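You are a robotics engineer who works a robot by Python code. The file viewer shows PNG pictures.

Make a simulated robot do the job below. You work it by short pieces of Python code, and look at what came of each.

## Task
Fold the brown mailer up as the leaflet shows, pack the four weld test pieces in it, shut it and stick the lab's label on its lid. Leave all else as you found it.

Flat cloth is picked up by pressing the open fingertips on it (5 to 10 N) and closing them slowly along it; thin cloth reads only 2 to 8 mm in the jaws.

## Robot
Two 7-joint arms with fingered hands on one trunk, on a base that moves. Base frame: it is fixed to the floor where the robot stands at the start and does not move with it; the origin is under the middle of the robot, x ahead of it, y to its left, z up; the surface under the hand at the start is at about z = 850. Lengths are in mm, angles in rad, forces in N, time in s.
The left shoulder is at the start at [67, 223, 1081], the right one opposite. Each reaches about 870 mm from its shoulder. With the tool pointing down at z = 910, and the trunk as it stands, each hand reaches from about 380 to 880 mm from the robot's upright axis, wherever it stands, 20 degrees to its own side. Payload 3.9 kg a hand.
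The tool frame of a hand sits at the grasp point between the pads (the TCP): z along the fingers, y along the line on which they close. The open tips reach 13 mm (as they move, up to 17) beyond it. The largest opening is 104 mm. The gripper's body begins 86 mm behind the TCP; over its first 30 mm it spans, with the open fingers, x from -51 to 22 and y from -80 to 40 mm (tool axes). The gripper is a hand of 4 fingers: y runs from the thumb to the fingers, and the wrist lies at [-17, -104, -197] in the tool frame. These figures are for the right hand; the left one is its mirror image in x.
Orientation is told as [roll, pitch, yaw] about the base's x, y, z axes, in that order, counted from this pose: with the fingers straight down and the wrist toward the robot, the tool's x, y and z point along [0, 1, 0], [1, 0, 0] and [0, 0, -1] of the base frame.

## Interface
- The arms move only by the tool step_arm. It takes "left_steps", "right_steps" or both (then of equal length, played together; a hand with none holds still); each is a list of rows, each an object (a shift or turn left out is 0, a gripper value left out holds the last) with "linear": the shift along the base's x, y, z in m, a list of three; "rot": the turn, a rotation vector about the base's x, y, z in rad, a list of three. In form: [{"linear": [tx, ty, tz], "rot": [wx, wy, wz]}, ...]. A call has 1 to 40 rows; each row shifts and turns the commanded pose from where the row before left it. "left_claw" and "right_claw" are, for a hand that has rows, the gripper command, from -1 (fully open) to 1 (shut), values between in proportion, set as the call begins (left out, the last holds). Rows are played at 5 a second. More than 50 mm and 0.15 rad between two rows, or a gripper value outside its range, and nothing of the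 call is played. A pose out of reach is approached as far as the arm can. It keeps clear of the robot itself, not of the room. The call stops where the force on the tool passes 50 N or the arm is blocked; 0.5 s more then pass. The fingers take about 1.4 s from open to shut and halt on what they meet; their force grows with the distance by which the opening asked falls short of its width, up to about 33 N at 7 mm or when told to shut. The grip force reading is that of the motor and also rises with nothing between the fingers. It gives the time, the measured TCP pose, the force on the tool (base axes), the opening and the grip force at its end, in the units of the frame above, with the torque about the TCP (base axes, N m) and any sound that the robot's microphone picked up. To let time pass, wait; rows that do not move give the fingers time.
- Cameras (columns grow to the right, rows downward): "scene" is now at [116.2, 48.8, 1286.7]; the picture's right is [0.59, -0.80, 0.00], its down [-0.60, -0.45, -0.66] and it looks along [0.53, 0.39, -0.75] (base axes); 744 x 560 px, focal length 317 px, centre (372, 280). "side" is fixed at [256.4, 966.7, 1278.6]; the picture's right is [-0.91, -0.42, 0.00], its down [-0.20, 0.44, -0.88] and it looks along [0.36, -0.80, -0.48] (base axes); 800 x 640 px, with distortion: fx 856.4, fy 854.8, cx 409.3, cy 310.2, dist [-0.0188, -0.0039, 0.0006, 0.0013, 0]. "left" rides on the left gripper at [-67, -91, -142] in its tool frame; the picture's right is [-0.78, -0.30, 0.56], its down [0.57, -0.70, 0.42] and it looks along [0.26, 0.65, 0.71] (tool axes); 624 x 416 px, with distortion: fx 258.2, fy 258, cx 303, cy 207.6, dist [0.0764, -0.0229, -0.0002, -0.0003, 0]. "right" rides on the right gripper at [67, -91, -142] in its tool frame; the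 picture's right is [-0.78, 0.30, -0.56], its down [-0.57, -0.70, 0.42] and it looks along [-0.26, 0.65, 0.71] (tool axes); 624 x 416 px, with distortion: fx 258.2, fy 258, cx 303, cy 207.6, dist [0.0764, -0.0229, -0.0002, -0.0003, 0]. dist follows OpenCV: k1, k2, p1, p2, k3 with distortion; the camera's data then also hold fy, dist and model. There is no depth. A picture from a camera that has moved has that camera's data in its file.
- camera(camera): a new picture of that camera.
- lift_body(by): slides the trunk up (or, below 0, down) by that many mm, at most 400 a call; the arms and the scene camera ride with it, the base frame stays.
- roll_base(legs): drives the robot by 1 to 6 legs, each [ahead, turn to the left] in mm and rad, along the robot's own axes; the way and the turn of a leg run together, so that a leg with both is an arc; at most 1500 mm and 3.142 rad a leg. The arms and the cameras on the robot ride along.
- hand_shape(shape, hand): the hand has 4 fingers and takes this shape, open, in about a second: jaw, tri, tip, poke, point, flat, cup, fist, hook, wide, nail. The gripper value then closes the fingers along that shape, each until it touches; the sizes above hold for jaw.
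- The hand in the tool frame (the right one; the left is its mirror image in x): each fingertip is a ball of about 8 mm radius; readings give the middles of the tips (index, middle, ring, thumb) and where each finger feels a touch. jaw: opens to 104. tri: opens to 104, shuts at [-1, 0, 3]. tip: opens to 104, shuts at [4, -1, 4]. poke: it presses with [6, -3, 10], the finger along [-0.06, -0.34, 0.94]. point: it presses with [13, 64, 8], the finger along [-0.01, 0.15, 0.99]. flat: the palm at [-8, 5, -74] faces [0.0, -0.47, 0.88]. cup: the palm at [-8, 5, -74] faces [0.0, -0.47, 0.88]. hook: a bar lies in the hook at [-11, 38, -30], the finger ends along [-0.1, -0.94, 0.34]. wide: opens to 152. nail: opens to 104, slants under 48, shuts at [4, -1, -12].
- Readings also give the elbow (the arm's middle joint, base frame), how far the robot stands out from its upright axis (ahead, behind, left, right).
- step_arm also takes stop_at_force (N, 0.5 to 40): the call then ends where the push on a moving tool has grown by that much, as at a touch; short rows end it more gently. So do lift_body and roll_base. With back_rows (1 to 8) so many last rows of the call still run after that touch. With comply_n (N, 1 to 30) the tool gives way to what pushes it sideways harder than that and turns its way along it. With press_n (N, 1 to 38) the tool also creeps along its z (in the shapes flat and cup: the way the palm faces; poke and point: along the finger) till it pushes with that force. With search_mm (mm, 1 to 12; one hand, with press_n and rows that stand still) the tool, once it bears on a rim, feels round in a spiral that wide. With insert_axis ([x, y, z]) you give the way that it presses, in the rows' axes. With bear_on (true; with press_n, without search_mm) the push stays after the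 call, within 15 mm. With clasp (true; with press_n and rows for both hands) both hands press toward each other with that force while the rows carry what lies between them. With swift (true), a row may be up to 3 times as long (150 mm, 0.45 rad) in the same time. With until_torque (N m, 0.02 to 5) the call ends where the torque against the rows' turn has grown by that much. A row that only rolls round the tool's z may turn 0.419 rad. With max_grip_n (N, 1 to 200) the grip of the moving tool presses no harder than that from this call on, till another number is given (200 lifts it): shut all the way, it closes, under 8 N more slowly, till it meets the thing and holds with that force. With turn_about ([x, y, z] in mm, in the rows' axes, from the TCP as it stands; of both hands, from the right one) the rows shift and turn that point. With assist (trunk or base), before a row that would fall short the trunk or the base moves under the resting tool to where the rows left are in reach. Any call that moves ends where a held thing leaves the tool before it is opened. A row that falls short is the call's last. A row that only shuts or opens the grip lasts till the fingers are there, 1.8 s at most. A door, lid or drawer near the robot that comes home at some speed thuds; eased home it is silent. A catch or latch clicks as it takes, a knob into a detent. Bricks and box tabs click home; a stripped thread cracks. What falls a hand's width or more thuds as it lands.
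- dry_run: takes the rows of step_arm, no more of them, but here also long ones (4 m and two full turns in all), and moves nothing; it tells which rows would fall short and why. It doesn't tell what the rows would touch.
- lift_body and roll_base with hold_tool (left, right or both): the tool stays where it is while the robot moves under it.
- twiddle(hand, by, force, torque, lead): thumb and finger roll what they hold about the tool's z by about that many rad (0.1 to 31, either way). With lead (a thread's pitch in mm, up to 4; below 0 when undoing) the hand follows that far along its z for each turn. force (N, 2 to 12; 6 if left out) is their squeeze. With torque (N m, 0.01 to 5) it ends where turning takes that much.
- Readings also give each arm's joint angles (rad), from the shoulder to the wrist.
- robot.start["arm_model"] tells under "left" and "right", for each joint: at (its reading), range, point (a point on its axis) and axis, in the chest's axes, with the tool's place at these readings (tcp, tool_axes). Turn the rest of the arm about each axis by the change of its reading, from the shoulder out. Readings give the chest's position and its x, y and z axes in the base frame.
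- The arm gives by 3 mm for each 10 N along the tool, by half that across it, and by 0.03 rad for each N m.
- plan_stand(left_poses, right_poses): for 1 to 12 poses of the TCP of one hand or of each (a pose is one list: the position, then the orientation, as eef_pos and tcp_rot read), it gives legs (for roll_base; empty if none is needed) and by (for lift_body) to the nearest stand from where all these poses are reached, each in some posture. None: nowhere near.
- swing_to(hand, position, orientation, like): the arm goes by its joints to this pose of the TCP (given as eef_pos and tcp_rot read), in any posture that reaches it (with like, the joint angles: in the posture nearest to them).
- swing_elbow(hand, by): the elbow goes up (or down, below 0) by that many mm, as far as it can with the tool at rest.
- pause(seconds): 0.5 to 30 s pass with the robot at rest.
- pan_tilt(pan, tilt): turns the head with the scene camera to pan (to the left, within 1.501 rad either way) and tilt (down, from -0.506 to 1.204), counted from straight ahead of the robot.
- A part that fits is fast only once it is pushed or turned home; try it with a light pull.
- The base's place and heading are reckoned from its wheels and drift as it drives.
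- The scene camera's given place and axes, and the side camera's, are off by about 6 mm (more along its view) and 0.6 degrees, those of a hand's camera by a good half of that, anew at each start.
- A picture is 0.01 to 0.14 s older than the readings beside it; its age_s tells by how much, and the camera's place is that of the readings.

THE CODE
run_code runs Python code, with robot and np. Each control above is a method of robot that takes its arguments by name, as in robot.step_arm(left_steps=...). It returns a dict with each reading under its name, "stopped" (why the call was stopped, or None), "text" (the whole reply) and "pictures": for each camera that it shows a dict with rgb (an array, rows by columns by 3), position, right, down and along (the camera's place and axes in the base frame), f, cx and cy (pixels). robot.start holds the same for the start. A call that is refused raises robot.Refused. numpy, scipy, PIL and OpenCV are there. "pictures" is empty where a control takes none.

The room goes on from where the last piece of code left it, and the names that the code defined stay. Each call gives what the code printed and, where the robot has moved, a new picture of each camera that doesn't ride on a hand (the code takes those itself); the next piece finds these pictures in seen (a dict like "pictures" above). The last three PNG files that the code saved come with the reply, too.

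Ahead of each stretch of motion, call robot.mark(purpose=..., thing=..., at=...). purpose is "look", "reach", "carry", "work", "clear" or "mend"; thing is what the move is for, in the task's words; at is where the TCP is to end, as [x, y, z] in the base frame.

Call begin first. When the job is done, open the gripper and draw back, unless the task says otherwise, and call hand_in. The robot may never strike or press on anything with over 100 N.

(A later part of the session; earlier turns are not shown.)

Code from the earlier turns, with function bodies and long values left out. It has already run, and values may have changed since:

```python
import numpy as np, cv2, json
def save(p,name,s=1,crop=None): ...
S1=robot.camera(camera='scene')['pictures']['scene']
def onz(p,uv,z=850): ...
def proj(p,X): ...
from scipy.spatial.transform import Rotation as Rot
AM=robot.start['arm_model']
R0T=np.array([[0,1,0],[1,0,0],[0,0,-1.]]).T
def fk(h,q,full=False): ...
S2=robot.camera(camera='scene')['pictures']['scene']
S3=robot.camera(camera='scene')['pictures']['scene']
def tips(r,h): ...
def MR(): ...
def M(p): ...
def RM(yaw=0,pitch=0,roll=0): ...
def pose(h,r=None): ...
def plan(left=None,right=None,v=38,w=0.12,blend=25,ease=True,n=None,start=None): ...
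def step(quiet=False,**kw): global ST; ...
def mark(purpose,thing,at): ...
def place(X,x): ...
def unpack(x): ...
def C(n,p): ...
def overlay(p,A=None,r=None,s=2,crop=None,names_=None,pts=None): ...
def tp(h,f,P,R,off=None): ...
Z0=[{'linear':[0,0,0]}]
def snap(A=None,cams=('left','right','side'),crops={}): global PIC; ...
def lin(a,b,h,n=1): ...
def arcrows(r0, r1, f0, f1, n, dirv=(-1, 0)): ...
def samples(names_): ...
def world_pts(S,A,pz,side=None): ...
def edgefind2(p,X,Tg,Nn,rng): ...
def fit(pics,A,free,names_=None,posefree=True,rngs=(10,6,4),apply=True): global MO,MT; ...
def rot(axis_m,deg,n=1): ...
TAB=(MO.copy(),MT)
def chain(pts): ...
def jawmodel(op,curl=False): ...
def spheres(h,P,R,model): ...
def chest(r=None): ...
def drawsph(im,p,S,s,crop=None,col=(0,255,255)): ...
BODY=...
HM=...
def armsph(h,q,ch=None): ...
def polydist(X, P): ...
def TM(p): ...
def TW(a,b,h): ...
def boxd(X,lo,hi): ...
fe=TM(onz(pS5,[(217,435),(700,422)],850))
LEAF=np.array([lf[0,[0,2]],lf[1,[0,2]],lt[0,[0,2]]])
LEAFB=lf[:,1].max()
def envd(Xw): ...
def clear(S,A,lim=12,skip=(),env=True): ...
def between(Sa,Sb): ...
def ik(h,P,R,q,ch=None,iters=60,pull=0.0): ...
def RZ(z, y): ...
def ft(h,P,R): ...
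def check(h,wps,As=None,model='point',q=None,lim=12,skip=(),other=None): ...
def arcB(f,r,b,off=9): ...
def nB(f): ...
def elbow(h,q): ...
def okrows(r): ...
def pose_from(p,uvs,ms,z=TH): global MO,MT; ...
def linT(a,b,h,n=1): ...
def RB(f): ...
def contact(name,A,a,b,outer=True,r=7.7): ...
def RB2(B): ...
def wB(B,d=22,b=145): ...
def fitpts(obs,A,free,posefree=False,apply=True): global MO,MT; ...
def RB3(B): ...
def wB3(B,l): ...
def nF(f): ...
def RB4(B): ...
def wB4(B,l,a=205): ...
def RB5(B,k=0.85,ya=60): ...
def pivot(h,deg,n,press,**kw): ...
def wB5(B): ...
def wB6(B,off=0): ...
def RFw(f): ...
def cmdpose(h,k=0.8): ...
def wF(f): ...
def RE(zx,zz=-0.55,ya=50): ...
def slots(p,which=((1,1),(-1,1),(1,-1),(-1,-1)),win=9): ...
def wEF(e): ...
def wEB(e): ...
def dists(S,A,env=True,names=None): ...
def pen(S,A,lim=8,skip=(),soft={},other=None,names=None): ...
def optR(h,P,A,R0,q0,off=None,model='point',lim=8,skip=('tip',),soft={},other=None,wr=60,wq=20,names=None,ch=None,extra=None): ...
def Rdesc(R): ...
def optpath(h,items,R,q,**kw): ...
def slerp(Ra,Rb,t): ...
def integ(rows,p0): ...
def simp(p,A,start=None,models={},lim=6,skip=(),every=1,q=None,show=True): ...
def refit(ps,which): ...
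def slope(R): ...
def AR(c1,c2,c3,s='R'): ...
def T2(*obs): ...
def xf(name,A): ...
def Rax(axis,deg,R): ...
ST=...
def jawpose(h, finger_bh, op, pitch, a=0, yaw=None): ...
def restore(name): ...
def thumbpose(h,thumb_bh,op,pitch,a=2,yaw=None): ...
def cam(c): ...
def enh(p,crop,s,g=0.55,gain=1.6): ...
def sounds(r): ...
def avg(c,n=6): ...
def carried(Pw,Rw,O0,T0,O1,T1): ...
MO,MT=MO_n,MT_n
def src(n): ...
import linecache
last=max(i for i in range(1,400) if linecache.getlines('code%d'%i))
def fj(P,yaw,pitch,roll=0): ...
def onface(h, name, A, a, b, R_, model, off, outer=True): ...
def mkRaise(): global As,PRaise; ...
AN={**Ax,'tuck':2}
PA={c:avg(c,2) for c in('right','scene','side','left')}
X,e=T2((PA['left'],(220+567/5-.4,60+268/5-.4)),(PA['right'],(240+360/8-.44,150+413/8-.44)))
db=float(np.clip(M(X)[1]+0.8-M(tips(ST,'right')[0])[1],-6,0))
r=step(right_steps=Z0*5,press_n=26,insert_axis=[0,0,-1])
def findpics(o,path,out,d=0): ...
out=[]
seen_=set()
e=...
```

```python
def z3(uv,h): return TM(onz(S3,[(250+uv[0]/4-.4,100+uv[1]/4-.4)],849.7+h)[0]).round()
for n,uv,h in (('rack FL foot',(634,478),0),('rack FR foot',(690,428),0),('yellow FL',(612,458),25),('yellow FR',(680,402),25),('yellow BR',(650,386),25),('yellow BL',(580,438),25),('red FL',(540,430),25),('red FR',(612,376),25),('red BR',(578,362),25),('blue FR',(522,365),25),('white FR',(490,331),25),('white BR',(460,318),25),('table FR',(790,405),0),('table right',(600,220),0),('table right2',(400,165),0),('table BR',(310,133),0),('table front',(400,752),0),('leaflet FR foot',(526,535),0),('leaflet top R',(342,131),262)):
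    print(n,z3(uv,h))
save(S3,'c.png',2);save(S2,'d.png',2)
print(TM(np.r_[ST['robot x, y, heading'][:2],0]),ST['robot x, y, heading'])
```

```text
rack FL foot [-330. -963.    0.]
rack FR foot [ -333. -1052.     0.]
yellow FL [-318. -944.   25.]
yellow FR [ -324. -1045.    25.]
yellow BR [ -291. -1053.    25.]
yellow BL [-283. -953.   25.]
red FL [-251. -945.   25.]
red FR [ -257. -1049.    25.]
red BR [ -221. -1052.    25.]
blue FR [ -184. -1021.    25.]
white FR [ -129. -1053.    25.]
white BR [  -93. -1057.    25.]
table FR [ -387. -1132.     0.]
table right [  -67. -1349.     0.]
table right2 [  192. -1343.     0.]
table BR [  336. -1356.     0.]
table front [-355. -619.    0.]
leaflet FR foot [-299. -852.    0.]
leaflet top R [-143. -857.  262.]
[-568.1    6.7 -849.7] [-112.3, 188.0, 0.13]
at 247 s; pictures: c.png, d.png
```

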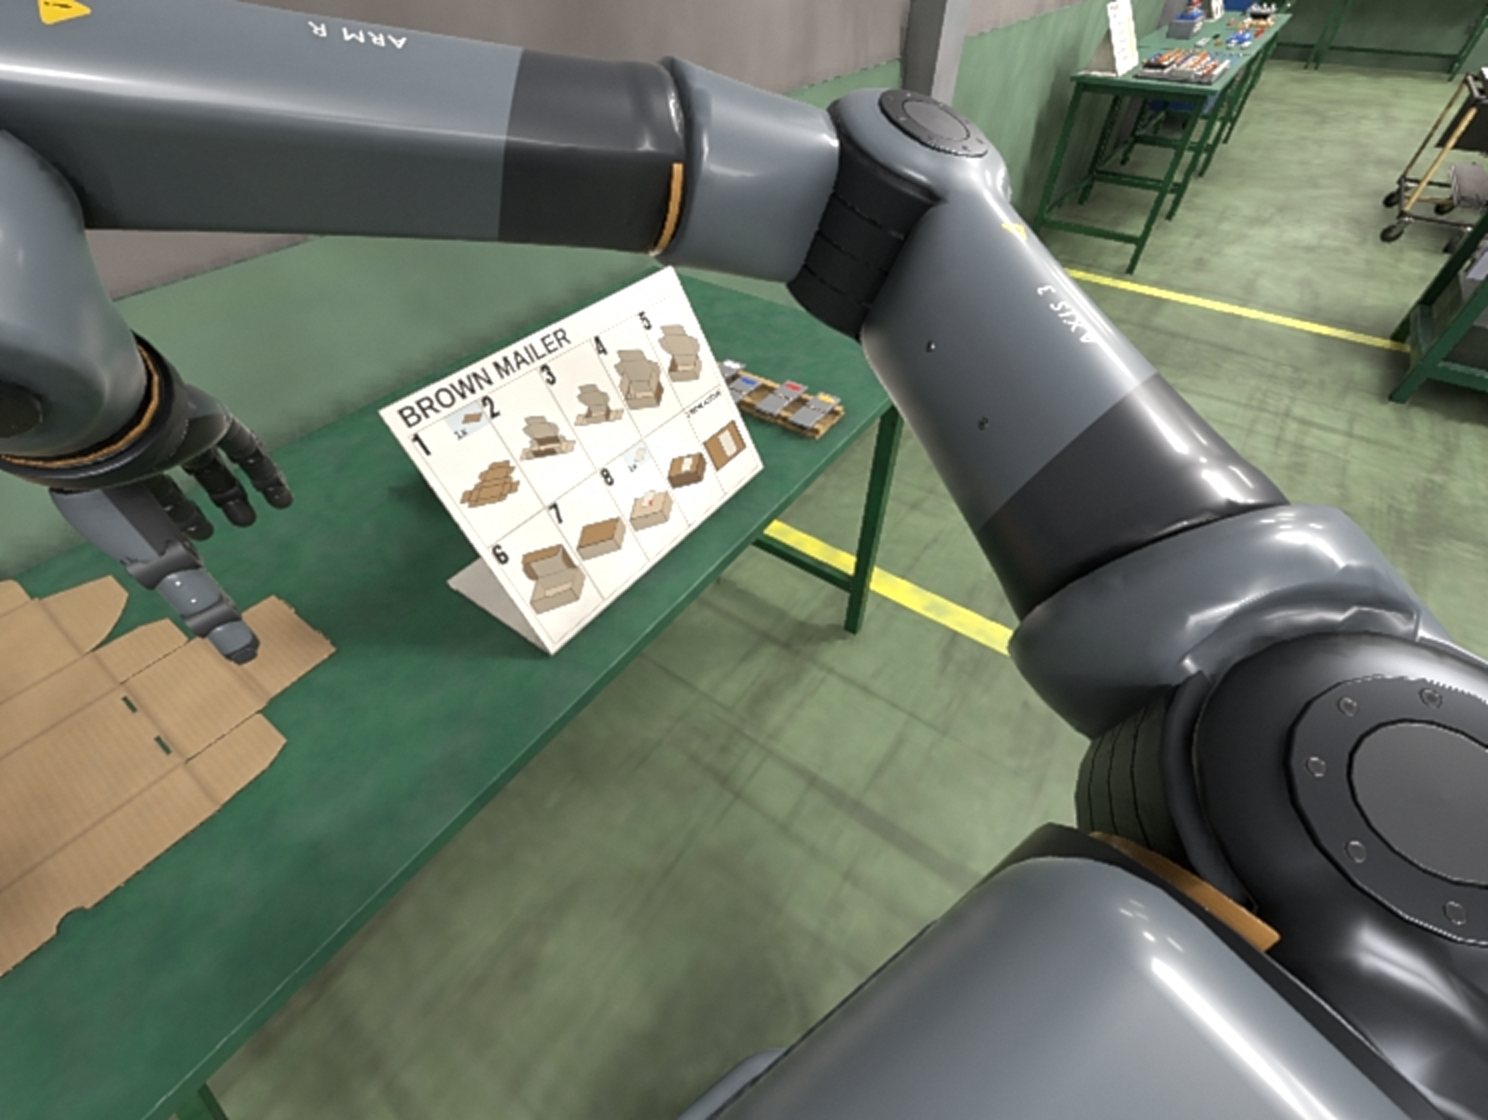

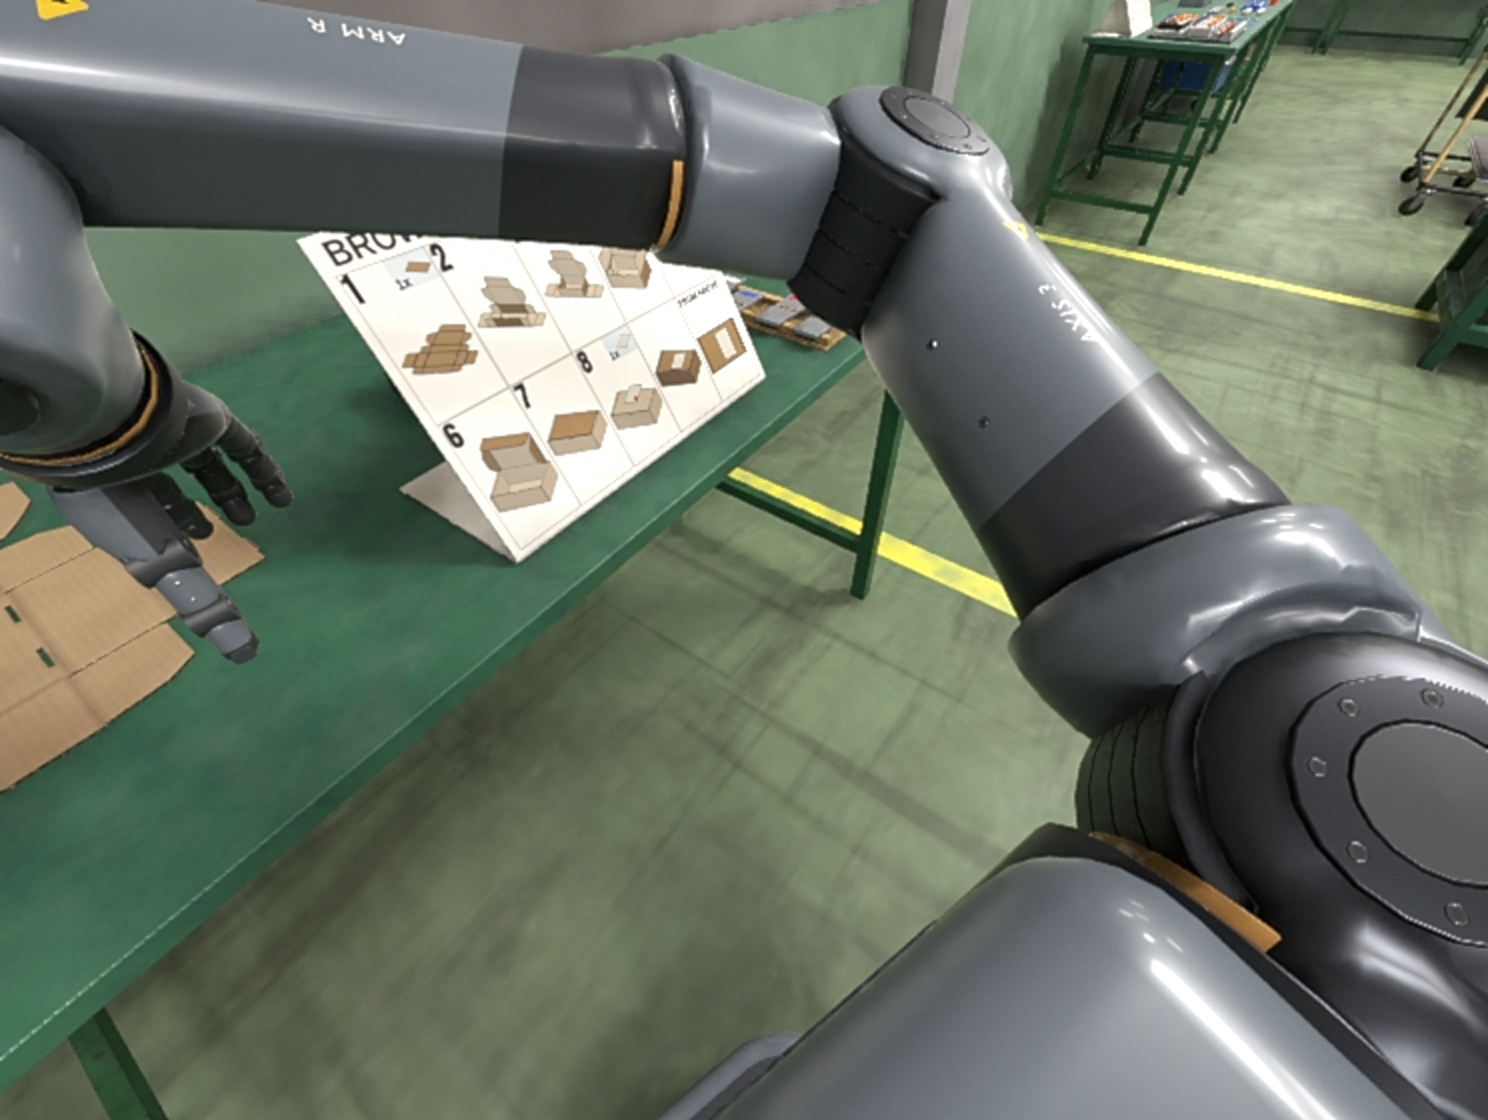

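```python
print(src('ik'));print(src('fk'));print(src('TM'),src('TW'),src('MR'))
c,Rch=chest();print(TM(c),Rch.round(3),np.degrees(np.arctan2(Rch[1,0],Rch[0,0])-TAB[1]))
P,Rt,pts,ax=fk('right',np.array(ST['right_joint angles']),True);print(np.round(TM(pts@Rch.T+c)));print([round(float(np.linalg.norm(pts[i+1]-pts[i]))) for i in range(len(pts)-1)])
print(LEAF,LEAFB,fe[:,0].mean(),AM['right']['range'])
print({k:v.shape for k,v in HM['point'].items()},BODY.keys(),HM.keys())
```

```text
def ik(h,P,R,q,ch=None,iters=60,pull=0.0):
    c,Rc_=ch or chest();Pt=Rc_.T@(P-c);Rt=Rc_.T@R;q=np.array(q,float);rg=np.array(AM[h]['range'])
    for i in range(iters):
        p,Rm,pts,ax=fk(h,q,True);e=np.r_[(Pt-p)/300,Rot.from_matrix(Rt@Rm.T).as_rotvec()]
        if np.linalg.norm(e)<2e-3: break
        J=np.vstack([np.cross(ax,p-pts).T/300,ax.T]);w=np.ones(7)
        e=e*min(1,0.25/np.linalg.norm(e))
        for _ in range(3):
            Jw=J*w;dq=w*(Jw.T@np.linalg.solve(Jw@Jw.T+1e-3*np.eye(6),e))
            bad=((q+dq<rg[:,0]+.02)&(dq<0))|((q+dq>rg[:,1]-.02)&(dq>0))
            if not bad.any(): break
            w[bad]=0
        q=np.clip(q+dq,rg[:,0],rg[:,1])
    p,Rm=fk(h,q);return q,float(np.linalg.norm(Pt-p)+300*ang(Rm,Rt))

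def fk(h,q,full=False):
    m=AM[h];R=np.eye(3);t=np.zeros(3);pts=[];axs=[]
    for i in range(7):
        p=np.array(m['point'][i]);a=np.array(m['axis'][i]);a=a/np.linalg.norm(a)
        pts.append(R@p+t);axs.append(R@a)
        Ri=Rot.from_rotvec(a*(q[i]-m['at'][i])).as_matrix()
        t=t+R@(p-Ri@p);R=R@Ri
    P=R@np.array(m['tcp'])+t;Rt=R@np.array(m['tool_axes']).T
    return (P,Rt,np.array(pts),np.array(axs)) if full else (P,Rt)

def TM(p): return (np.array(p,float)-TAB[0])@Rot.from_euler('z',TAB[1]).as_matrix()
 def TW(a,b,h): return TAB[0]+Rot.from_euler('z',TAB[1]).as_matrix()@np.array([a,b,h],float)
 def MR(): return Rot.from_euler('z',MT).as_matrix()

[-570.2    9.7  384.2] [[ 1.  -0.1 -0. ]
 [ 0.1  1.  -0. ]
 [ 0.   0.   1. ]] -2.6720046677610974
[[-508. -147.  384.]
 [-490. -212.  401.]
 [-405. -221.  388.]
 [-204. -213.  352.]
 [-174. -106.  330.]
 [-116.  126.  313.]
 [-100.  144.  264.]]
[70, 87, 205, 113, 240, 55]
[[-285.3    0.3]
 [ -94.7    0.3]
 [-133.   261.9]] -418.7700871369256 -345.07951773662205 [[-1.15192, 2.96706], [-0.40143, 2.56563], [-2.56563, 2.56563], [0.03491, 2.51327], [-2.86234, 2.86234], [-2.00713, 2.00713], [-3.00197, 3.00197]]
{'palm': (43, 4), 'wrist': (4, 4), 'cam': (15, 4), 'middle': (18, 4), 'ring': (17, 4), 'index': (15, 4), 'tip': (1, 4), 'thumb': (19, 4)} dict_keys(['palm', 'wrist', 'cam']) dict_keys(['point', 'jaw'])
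at 247 s; pictures: none, as the robot has not moved
```

```python
def RT(yaw=0,pitch=0,roll=0): return Rot.from_euler('z',TAB[1]).as_matrix()@Rot.from_euler('xyz',np.radians([roll,pitch,yaw])).as_matrix()@R0T
def stand(a,b,psi,h=385): return (TW(a,b,h),Rot.from_euler('z',TAB[1]+np.radians(psi)).as_matrix())
SEEDS=[np.array(x) for x in ([1.06,.65,-1.2,1.45,1.74,-.94,-.89],[.4,.8,-.3,1.5,1.4,-1.2,-.5],[.3,1.4,-.6,1.2,1.2,-.6,0],[-.2,1.2,0,1.2,1.5,-.5,.5],[.6,.3,.2,1.3,0.5,-1.,0],[0,1.6,-1.2,1.,2,-.8,.8])]
def bestik(h,P,R,ch,model=None,A=None,seeds=SEEDS,lim=15):
    rg=np.array(AM[h]['range']);best=None
    for s in seeds:
        q,e=ik(h,P,R,s,ch=ch,iters=80);mg=np.minimum(q-rg[:,0],rg[:,1]-q);mg[3]=min(mg[3],q[3]-.3)
        cl=clear(armsph(h,q,ch),A,60);cm=min([c[2] for c in cl]+[60])
        sc=-e+min(mg.min(),.4)*20+min(cm,40)/10
        if best is None or sc>best[0]: best=(sc,q,e,mg.min(),cm)
    return best[1:]
def rep(n,h,P,R,ch):
    q,e,mg,cm=bestik(h,P,R,ch);print('  ',n,'err %.0f mg %.2f clr %d'%(e,mg,cm),q.round(2).tolist())
for st_ in ((-560,-280,10,385),(-570,-330,0,385),(-560,-360,15,385),(-570,-250,0,385)):
    ch=stand(*st_);print(st_)
    rep('near','right',TW(-302,-998,24),RT(0),ch);rep('far','right',TW(-110,-1005,24),RT(0),ch)
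    rep('over','right',TW(-120,-620,320),RT(30),ch)
    rep('box','right',TW(-40,-10,12),RT(100),ch);rep('box0','right',TW(-40,10,12),RT(12),ch)
    rep('label','left',TW(-28,-545,72),RT(-85,-55),ch);rep('label low','left',TW(-28,-545,72),RT(-85,-55),stand(*st_[:3],250))
```

```text
(-560, -280, 10, 385)
   near err 0 mg 0.59 clr 60 [-0.49, 0.63, 1.18, 1.42, 1.22, -1.42, -0.94]
   far err 0 mg 0.51 clr 60 [-0.37, 1.52, -0.07, 0.94, 2.36, -0.74, -0.94]
   over err 0 mg 0.16 clr 60 [-1.0, 1.32, 1.36, 2.34, 1.86, -1.24, 0.01]
   box err 0 mg 0.27 clr 35 [0.84, -0.13, -0.59, 1.05, 0.86, -1.26, -0.78]
   box0 err 0 mg 0.31 clr 37 [0.92, -0.09, -1.18, 1.13, 0.18, -1.34, 1.35]
   label err 0 mg 0.28 clr 31 [1.23, -0.12, -1.89, 0.73, 0.89, 0.81, 0.56]
   label low err 0 mg 0.40 clr 40 [0.96, -0.0, -0.82, 1.26, 2.0, -0.59, -1.18]
(-570, -330, 0, 385)
   near err 1 mg 0.59 clr 60 [-0.37, 0.55, 0.94, 1.71, 1.11, -1.42, -0.76]
   far err 0 mg 0.85 clr 60 [-0.06, 1.55, -0.34, 1.29, 2.01, -0.59, -0.55]
   over err 0 mg 0.20 clr 60 [-0.74, 1.72, 1.07, 2.32, 1.83, -1.07, 0.2]
   box err 36 mg 0.06 clr 60 [1.41, -0.34, -1.24, 0.44, 1.78, -0.87, -0.93]
   box0 err 52 mg 0.03 clr 60 [1.6, -0.38, -1.98, 0.77, 1.18, -0.92, 1.65]
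   label err 0 mg 0.57 clr 60 [0.67, 0.16, -0.68, 1.21, 2.13, -0.74, -1.55]
   label low err 0 mg 0.78 clr 29 [0.83, 0.38, -0.78, 1.57, 2.04, -0.52, -1.1]
(-560, -360, 15, 385)
   near err 0 mg 0.49 clr 60 [-0.66, 0.36, 1.2, 1.79, 1.23, -1.39, -0.81]
   far err 0 mg 0.47 clr 60 [-0.68, 0.97, 0.67, 1.49, 1.44, -0.91, -0.47]
   over err 17 mg 0.04 clr 60 [-0.94, 1.31, 1.37, 2.47, 1.8, -1.28, 0.24]
   box err 0 mg 0.40 clr 17 [1.28, 0.0, -1.25, 0.77, 1.64, -0.84, -0.67]
   box0 err 1 mg 0.14 clr 60 [1.13, -0.26, -1.25, 0.73, 0.36, -1.21, 1.45]
   label err 0 mg 0.30 clr 60 [0.82, -0.1, -0.73, 0.91, 2.15, -0.9, -1.65]
   label low err 0 mg 0.50 clr 35 [0.93, 0.09, -0.81, 1.35, 2.08, -0.7, -1.21]
(-570, -250, 0, 385)
   near err 0 mg 0.46 clr 60 [-0.69, 1.18, 0.56, 1.26, 1.87, -0.94, -0.91]
   far err 0 mg 0.34 clr 60 [0.34, 1.14, 0.1, 0.64, 1.48, -1.06, -0.91]
   over err 0 mg 0.34 clr 60 [-0.72, 1.61, 1.05, 2.17, 1.89, -1.17, -0.05]
   box err 0 mg 0.36 clr 54 [1.28, -0.04, -1.25, 0.84, 1.68, -0.92, -0.82]
   box0 err 0 mg 0.21 clr 60 [1.04, -0.19, -1.31, 1.03, 0.31, -1.23, 1.34]
   label err 0 mg 0.48 clr 41 [1.27, 0.08, -1.91, 0.95, 1.14, 0.75, 0.36]
   label low err 0 mg 0.74 clr 45 [1.5, 0.34, -1.74, 1.38, 1.29, 0.53, 0.27]
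at 247 s; pictures: none, as the robot has not moved
```

```python
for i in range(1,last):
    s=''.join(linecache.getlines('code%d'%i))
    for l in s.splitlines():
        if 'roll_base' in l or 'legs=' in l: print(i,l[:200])
AN={**AN,'oL':90,'sL':90,'iL':90,'eBL':90,'eFL':90,'B':87,'lid':-2,'dL':-18,'dR':0,'F':87,'tuck':3}
MO_o,MT_o=MO.copy(),MT;print(TM(MO),np.degrees(MT-TAB[1]))
MO_n=TW(-50,-10,0);MO_n[2]=MO[2];MT_n=TAB[1]+np.radians(10)
Pl,Rl_=pose('left');Pl0=(Pl+MR()@[1,-1,-0.5],Rl_)
tgL=carried(Pl0[0],Rl_,MO_o,MT_o,MO_n,MT_n)
stR=cmdpose('right');stR=(stR[0]+MR()@[0,-3,0],RM(50,14,0))
wr=[(stR[0]+[0,0,52],stR[1]),(TW(-150,20,190),RT(48,5)),(TW(-190,-160,290),RT(40,0)),(TW(-170,-350,335),RT(28,0))]
pR=plan(right=wr,v=42,w=0.12,blend=25,start={'right':stR})['right_steps']
pL=Z0*4+plan(left=[tgL],v=24,w=0.08,start={'left':Pl0})['left_steps'];print(len(pR),len(pL))
pL+=Z0*(len(pR)-len(pL));p={'left_steps':pL,'right_steps':pR}
simp(p,AN,{'right':stR,'left':Pl0},models={'left':jawmodel(10)},lim=10,skip=('middle','thumb','ring','index'))
print(robot.dry_run(**p)['text'][:100])
```

```text
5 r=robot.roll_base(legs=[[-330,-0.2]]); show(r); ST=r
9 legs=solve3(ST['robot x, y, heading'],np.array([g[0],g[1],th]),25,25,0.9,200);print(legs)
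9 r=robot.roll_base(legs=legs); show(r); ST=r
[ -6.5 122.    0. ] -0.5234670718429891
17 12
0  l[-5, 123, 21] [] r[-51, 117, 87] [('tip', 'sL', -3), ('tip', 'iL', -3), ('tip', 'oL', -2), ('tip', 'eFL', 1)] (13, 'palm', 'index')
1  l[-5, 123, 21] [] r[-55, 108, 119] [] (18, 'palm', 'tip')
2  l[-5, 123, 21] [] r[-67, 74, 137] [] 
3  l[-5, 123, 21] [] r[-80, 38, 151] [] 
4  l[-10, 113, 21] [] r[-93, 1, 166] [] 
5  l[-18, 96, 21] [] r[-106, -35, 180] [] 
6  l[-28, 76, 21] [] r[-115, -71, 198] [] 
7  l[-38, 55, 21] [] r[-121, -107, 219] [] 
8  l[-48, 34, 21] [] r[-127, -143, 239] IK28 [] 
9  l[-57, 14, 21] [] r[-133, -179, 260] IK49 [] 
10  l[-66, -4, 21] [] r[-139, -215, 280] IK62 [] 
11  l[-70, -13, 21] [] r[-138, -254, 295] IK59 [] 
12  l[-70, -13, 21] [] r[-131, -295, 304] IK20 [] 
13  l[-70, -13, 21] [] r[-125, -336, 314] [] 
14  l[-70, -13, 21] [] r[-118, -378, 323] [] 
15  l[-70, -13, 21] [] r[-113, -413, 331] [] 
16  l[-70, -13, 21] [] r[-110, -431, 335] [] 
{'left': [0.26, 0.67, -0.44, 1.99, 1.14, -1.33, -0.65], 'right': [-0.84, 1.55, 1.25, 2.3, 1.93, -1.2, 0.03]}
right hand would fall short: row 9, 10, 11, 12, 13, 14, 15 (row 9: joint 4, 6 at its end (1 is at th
at 247 s; pictures: scene, side
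```

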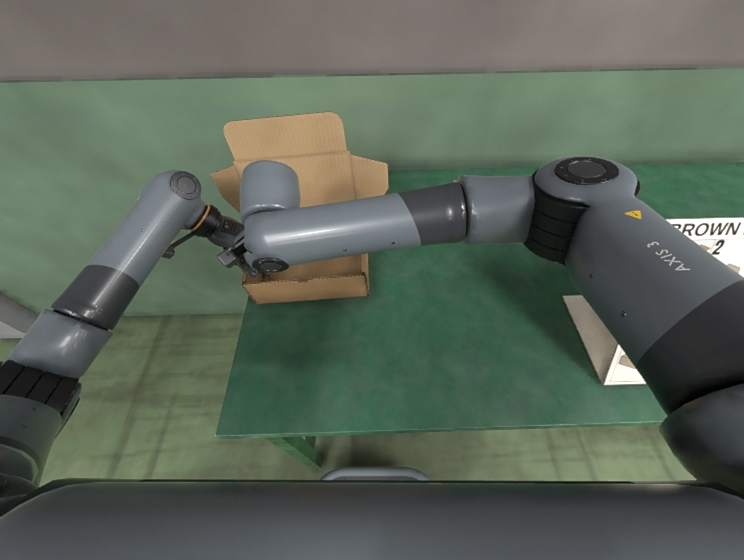

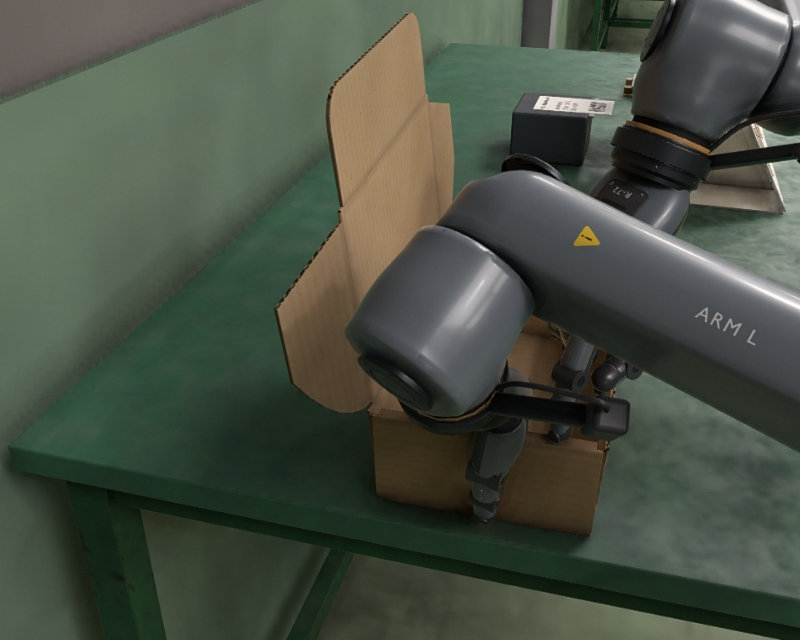

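```python
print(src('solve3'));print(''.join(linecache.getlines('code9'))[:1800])
wr=[(stR[0]+[0,0,52],stR[1]),(TW(-110,10,175),RT(56,5)),(TW(-90,-190,275),RT(50,0)),(TW(-85,-370,335),RT(30,0))]
pR=plan(right=wr,v=42,w=0.12,blend=25,start={'right':stR})['right_steps']
pL=Z0*5+plan(left=[tgL],v=22,w=0.08,start={'left':Pl0})['left_steps'];print(len(pR),len(pL))
pL+=Z0*(len(pR)-len(pL));p={'left_steps':pL,'right_steps':pR}
simp(p,AN,{'right':stR,'left':Pl0},models={'left':jawmodel(10)},lim=10,skip=('middle','thumb','ring','index'))
MO,MT=MO_n,MT_n
simp({'right_steps':pR},AN,{'right':stR,'left':tgL},models={'left':jawmodel(10)},lim=25)
MO,MT=MO_o,MT_o
print(robot.dry_run(**p)['text'][:100])
```

```text
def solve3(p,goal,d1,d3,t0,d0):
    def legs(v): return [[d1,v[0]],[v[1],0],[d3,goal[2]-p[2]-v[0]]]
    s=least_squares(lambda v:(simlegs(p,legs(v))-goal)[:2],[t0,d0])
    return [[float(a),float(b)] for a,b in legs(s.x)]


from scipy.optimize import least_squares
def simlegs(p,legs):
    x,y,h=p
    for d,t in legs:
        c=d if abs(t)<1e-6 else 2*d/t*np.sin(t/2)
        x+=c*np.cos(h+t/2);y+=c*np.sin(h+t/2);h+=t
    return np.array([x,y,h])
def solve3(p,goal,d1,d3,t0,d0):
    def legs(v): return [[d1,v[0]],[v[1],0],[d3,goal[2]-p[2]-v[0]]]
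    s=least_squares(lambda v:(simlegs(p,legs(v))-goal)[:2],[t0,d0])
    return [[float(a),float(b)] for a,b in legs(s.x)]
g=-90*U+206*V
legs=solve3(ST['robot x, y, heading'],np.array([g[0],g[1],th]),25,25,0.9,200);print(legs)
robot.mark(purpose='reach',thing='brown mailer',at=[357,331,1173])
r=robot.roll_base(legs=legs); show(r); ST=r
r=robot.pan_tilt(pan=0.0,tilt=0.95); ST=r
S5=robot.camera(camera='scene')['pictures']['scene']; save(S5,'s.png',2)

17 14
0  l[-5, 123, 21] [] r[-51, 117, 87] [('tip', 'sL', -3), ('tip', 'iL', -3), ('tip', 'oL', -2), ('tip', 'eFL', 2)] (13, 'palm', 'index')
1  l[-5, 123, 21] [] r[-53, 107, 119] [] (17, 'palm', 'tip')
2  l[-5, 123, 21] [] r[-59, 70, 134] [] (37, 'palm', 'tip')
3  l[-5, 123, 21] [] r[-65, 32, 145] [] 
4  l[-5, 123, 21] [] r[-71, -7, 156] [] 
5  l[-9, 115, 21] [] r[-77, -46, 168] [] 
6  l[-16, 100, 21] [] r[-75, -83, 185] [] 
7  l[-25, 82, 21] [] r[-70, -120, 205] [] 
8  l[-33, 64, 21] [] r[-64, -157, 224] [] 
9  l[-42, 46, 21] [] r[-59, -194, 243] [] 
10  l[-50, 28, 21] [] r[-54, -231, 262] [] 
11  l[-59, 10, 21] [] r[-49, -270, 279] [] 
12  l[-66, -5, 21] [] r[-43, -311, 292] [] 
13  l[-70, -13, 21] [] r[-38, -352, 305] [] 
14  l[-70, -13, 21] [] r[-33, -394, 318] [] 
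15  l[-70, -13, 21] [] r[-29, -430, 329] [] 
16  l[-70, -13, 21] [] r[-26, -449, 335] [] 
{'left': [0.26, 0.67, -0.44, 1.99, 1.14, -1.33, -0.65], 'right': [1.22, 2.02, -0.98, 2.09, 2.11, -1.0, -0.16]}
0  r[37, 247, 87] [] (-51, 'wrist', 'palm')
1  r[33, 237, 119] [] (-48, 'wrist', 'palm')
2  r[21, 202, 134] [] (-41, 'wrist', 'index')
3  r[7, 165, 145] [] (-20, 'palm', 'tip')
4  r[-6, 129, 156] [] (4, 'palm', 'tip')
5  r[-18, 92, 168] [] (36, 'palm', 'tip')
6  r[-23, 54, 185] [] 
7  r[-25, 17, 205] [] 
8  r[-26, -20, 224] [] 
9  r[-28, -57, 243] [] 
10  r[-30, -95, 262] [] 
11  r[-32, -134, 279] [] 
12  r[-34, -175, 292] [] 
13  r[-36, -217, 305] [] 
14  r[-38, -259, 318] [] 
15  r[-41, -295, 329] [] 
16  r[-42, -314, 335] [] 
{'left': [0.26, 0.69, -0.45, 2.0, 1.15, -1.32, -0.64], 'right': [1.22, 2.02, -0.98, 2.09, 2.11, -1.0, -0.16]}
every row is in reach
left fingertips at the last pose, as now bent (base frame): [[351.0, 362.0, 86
at 247 s; pictures: scene, side
```

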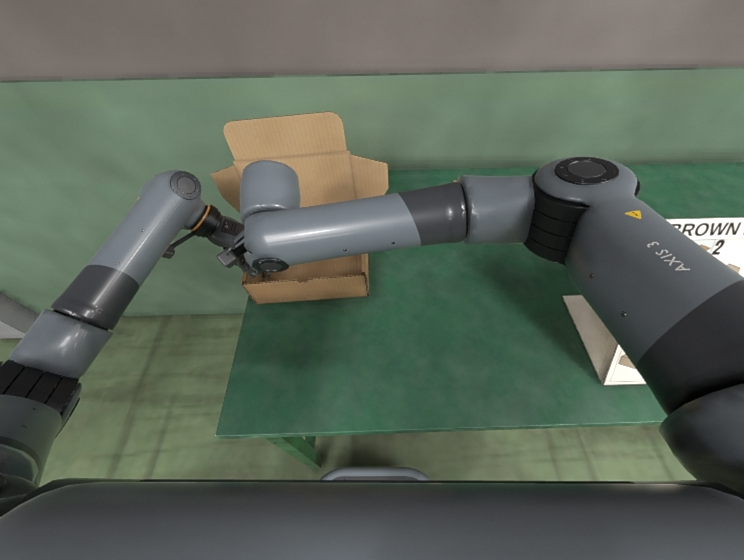

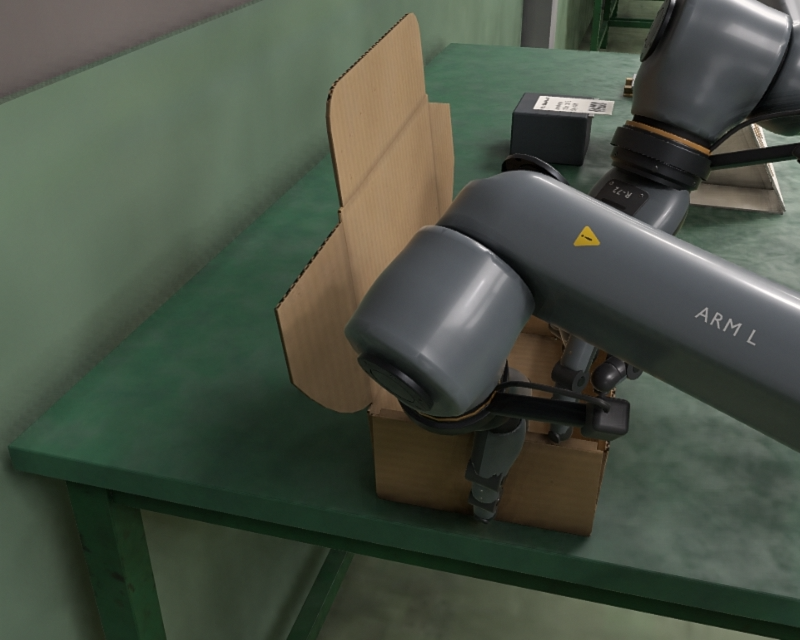

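```python
mark('carry','the folded mailer, to where it is packed',tgL[0])
r=step(left_claw=1,max_grip_n=18,**p);print(sounds(r))
MO,MT=MO_n,MT_n
PA={c:avg(c,3) for c in('right','scene','side','left')}
NF2=['F','tuck','dL','dR','oL','oR']
Ax=fit([PA['side'],PA['scene'],PA['left']],AN,['F','B','lid','tuck','dL','dR'],names_=NF2,rngs=(10,6,4,3))
print(TM(MO),np.degrees(MT-TAB[1]))
save(overlay(PA['side'],Ax,ST,s=1.6),'s.png');save(overlay(PA['scene'],Ax,ST,s=2),'sc.png');save(PA['right'],'r.png',2)
```

```text
stopped: None | t 251.1 | chest z 1233.9
left M [-69.3 -12.5  20.8] ypr [-80.    0.2   0. ] F [-0.6 -1.2  0.6] T [-0.02, 0.02, 0.01] op 7.6 g 18.1 jaw
    tips [[-74.6, -29.3, 17.0], [-55.9, -26.6, 18.6], [-35.8, -22.1, 20.5], [-70.6, -8.2, 18.0]] q [0.26, 0.69, -0.45, 2.0, 1.15, -1.32, -0.64]
right M [ -71.8 -495.1  340.4] ypr [29.8 -0.3  0.6] F [ 0.1  0.5 -0.2] T [0.01, -0.02, -0.03] op 0.0 g 0.0 point
    tips [[-23.8, -453.1, 341.1], [-72.0, -508.7, 397.0], [-65.5, -526.9, 402.1], [-53.9, -465.0, 367.5]] q [1.21, 2.02, -0.96, 2.07, 2.12, -1.01, -0.15]
  * left_touch [[-9.4, 11.3, 4.2], [11.0, 10.3, 1.0], [29.1, 8.6, 0.2], [-0.4, 1.0, 3.0]]
  * left joints allow a turn about the tool's z of [2.967, -2.443]
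  * right joints allow a turn about the tool's z of [3.142, -1.745]
[]
shift [5.8 0.6] turn 2.82 {'F': np.float64(88.5), 'B': np.float64(88.4), 'lid': np.float64(-3.2), 'tuck': np.float64(-0.6), 'dL': np.float64(-20.5), 'dR': np.float64(7.5)} [(64, 0.28), (96, 0.46), (43, 0.33)]
[-44.4  -8.4   0. ] 12.81991260261155
at 251 s; pictures: scene, side, s.png, sc.png, r.png
```

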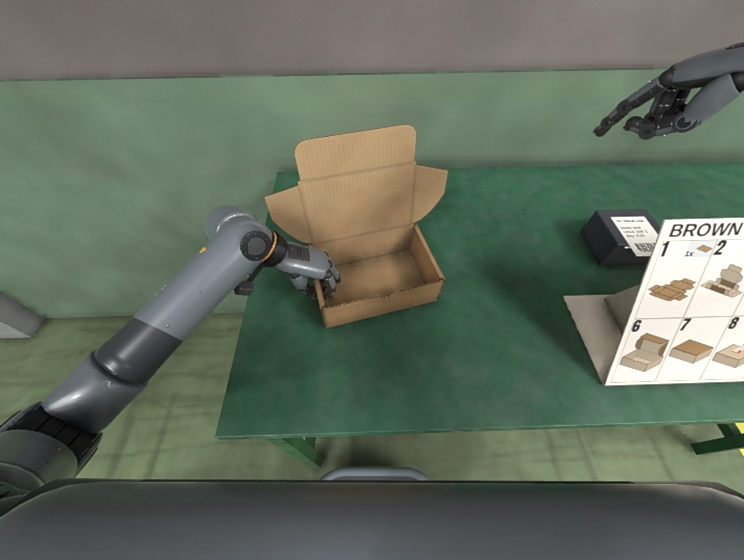

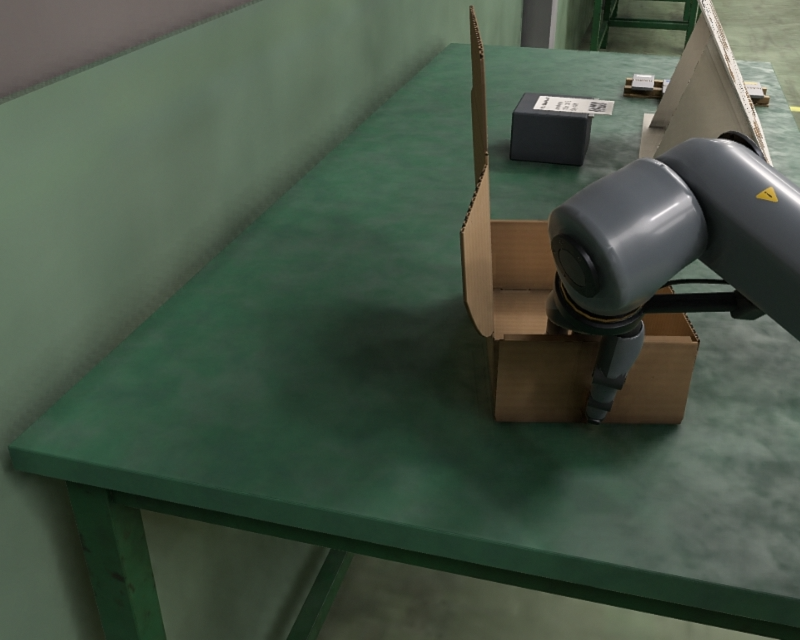

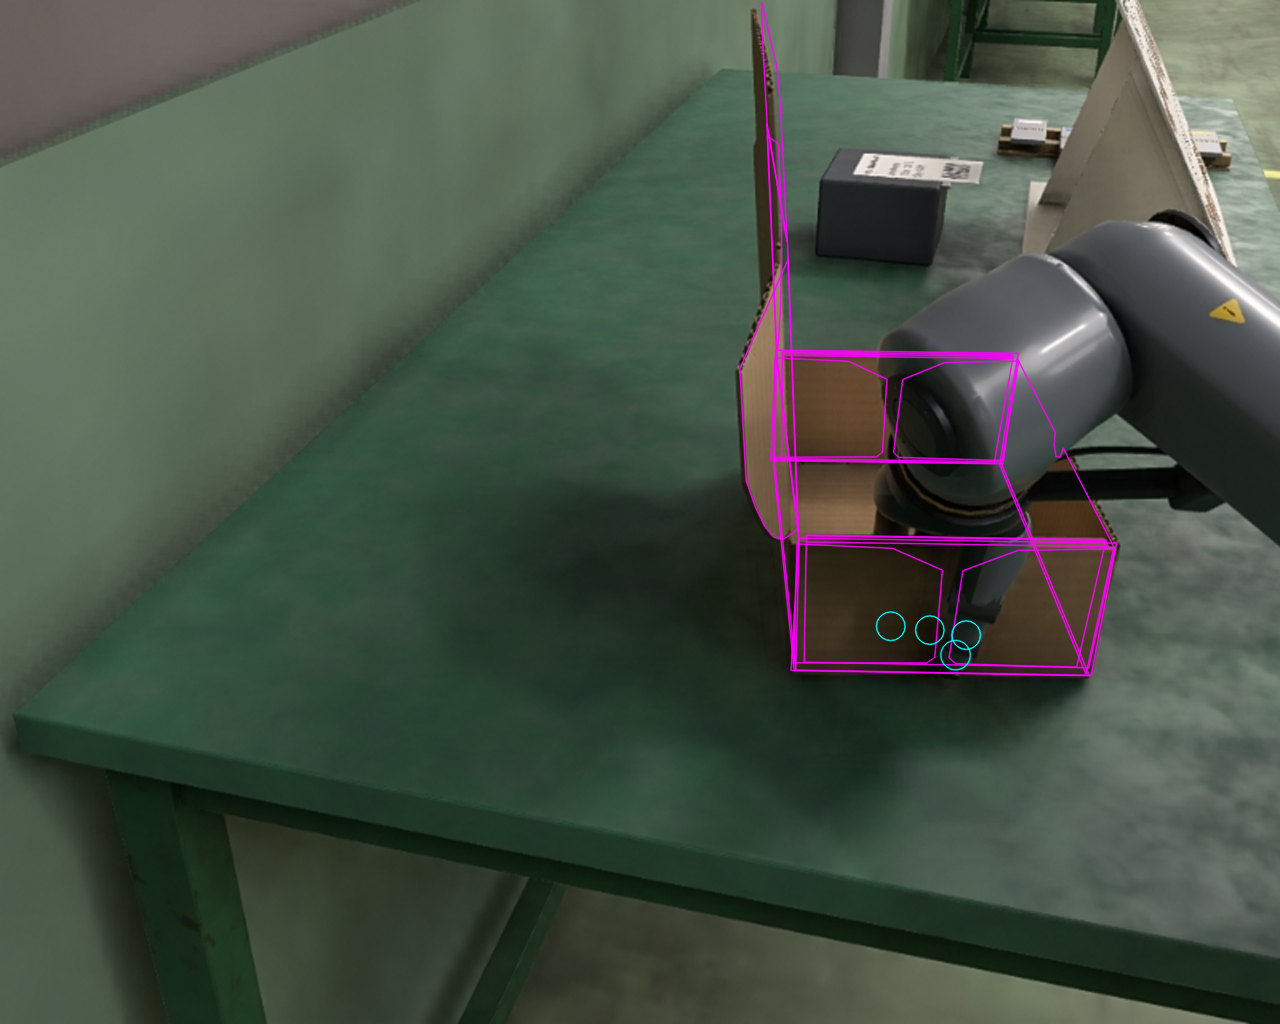

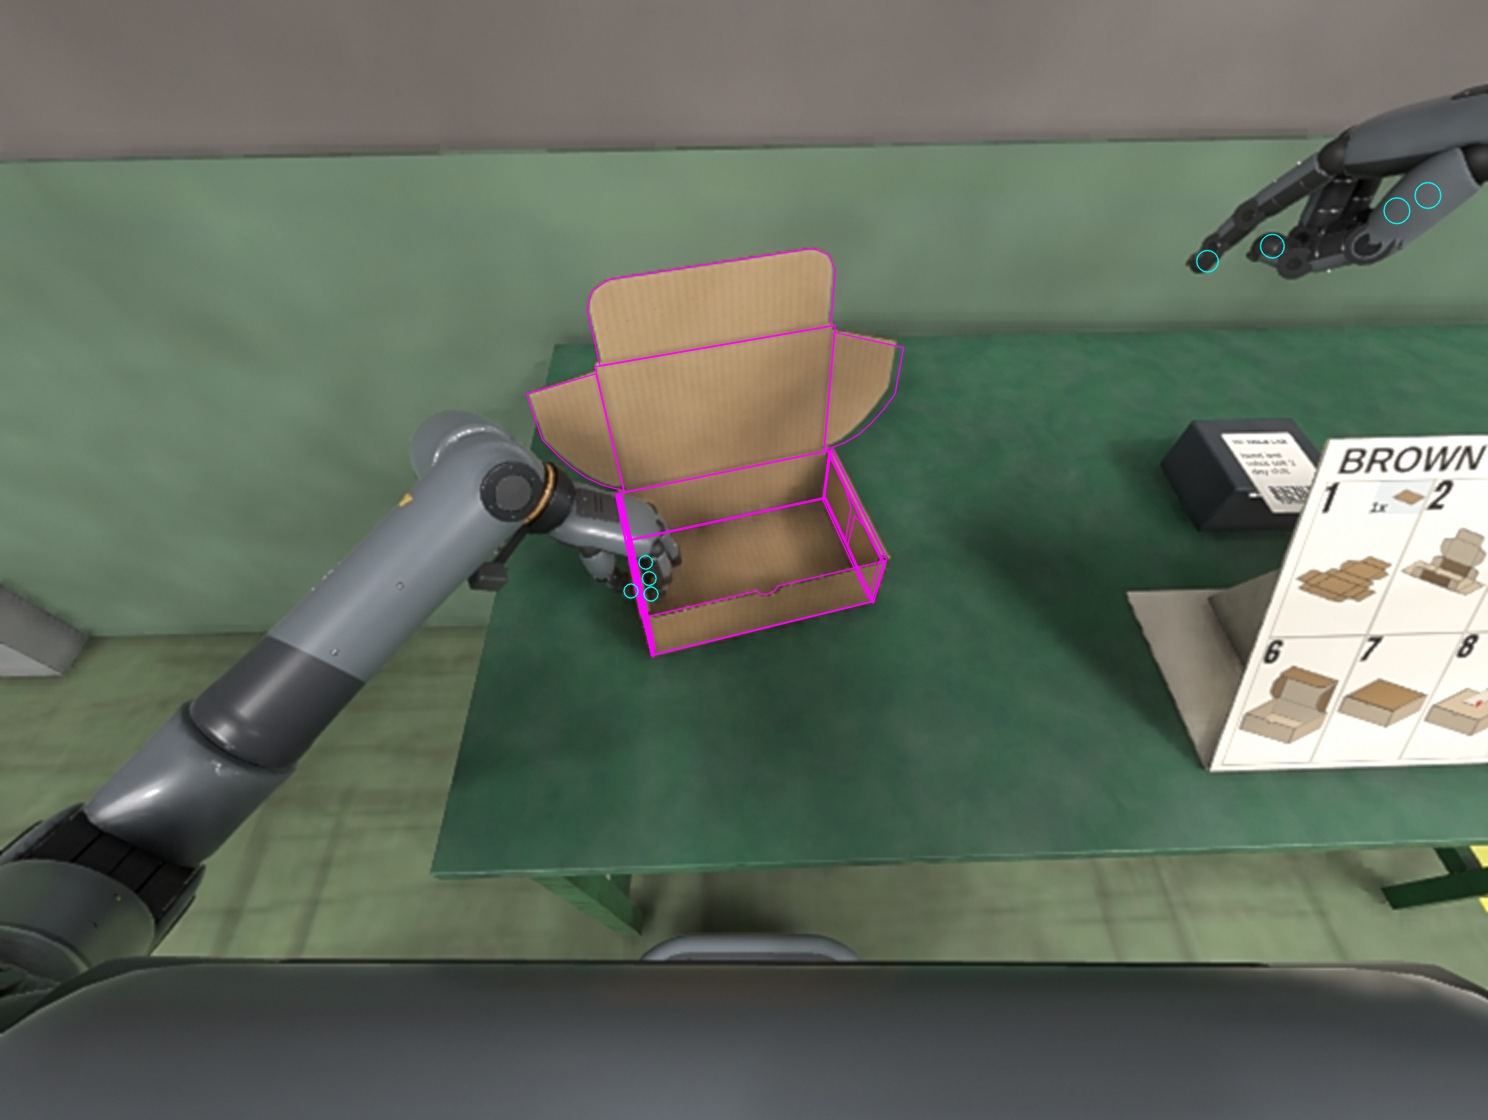

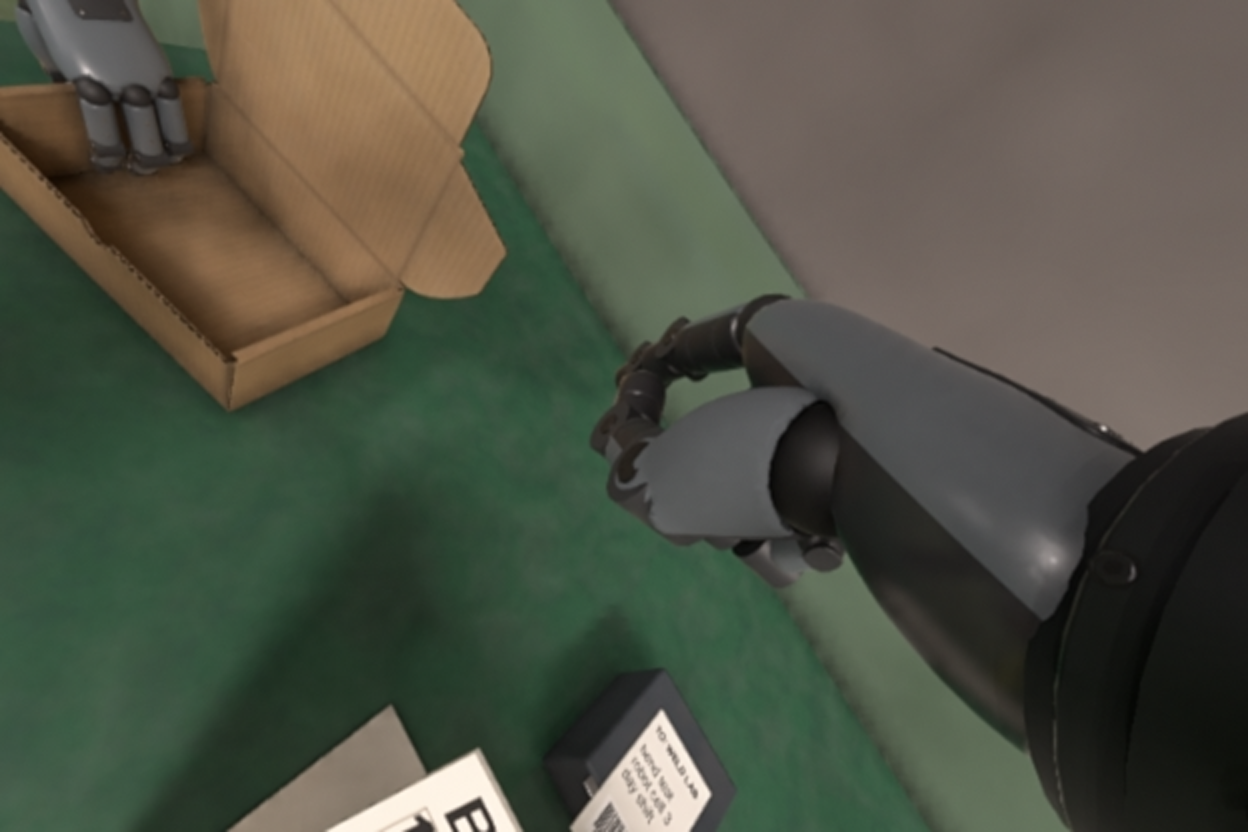

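```python
AN={**Ax,'dR':0,'lid':-4}
PL={c:avg(c,10) for c in('right','scene','side')}
save(enh(PL['right'],(260,325,380,416),10,g=0.7,gain=1.1),'r.png');save(enh(PL['scene'],(570,200,675,275),12,g=0.7,gain=1.1),'sc.png');save(enh(PL['side'],(500,80,630,175),10,g=0.7,gain=1.1),'s.png')
```

```text
at 251 s; pictures: r.png, sc.png, s.png
```

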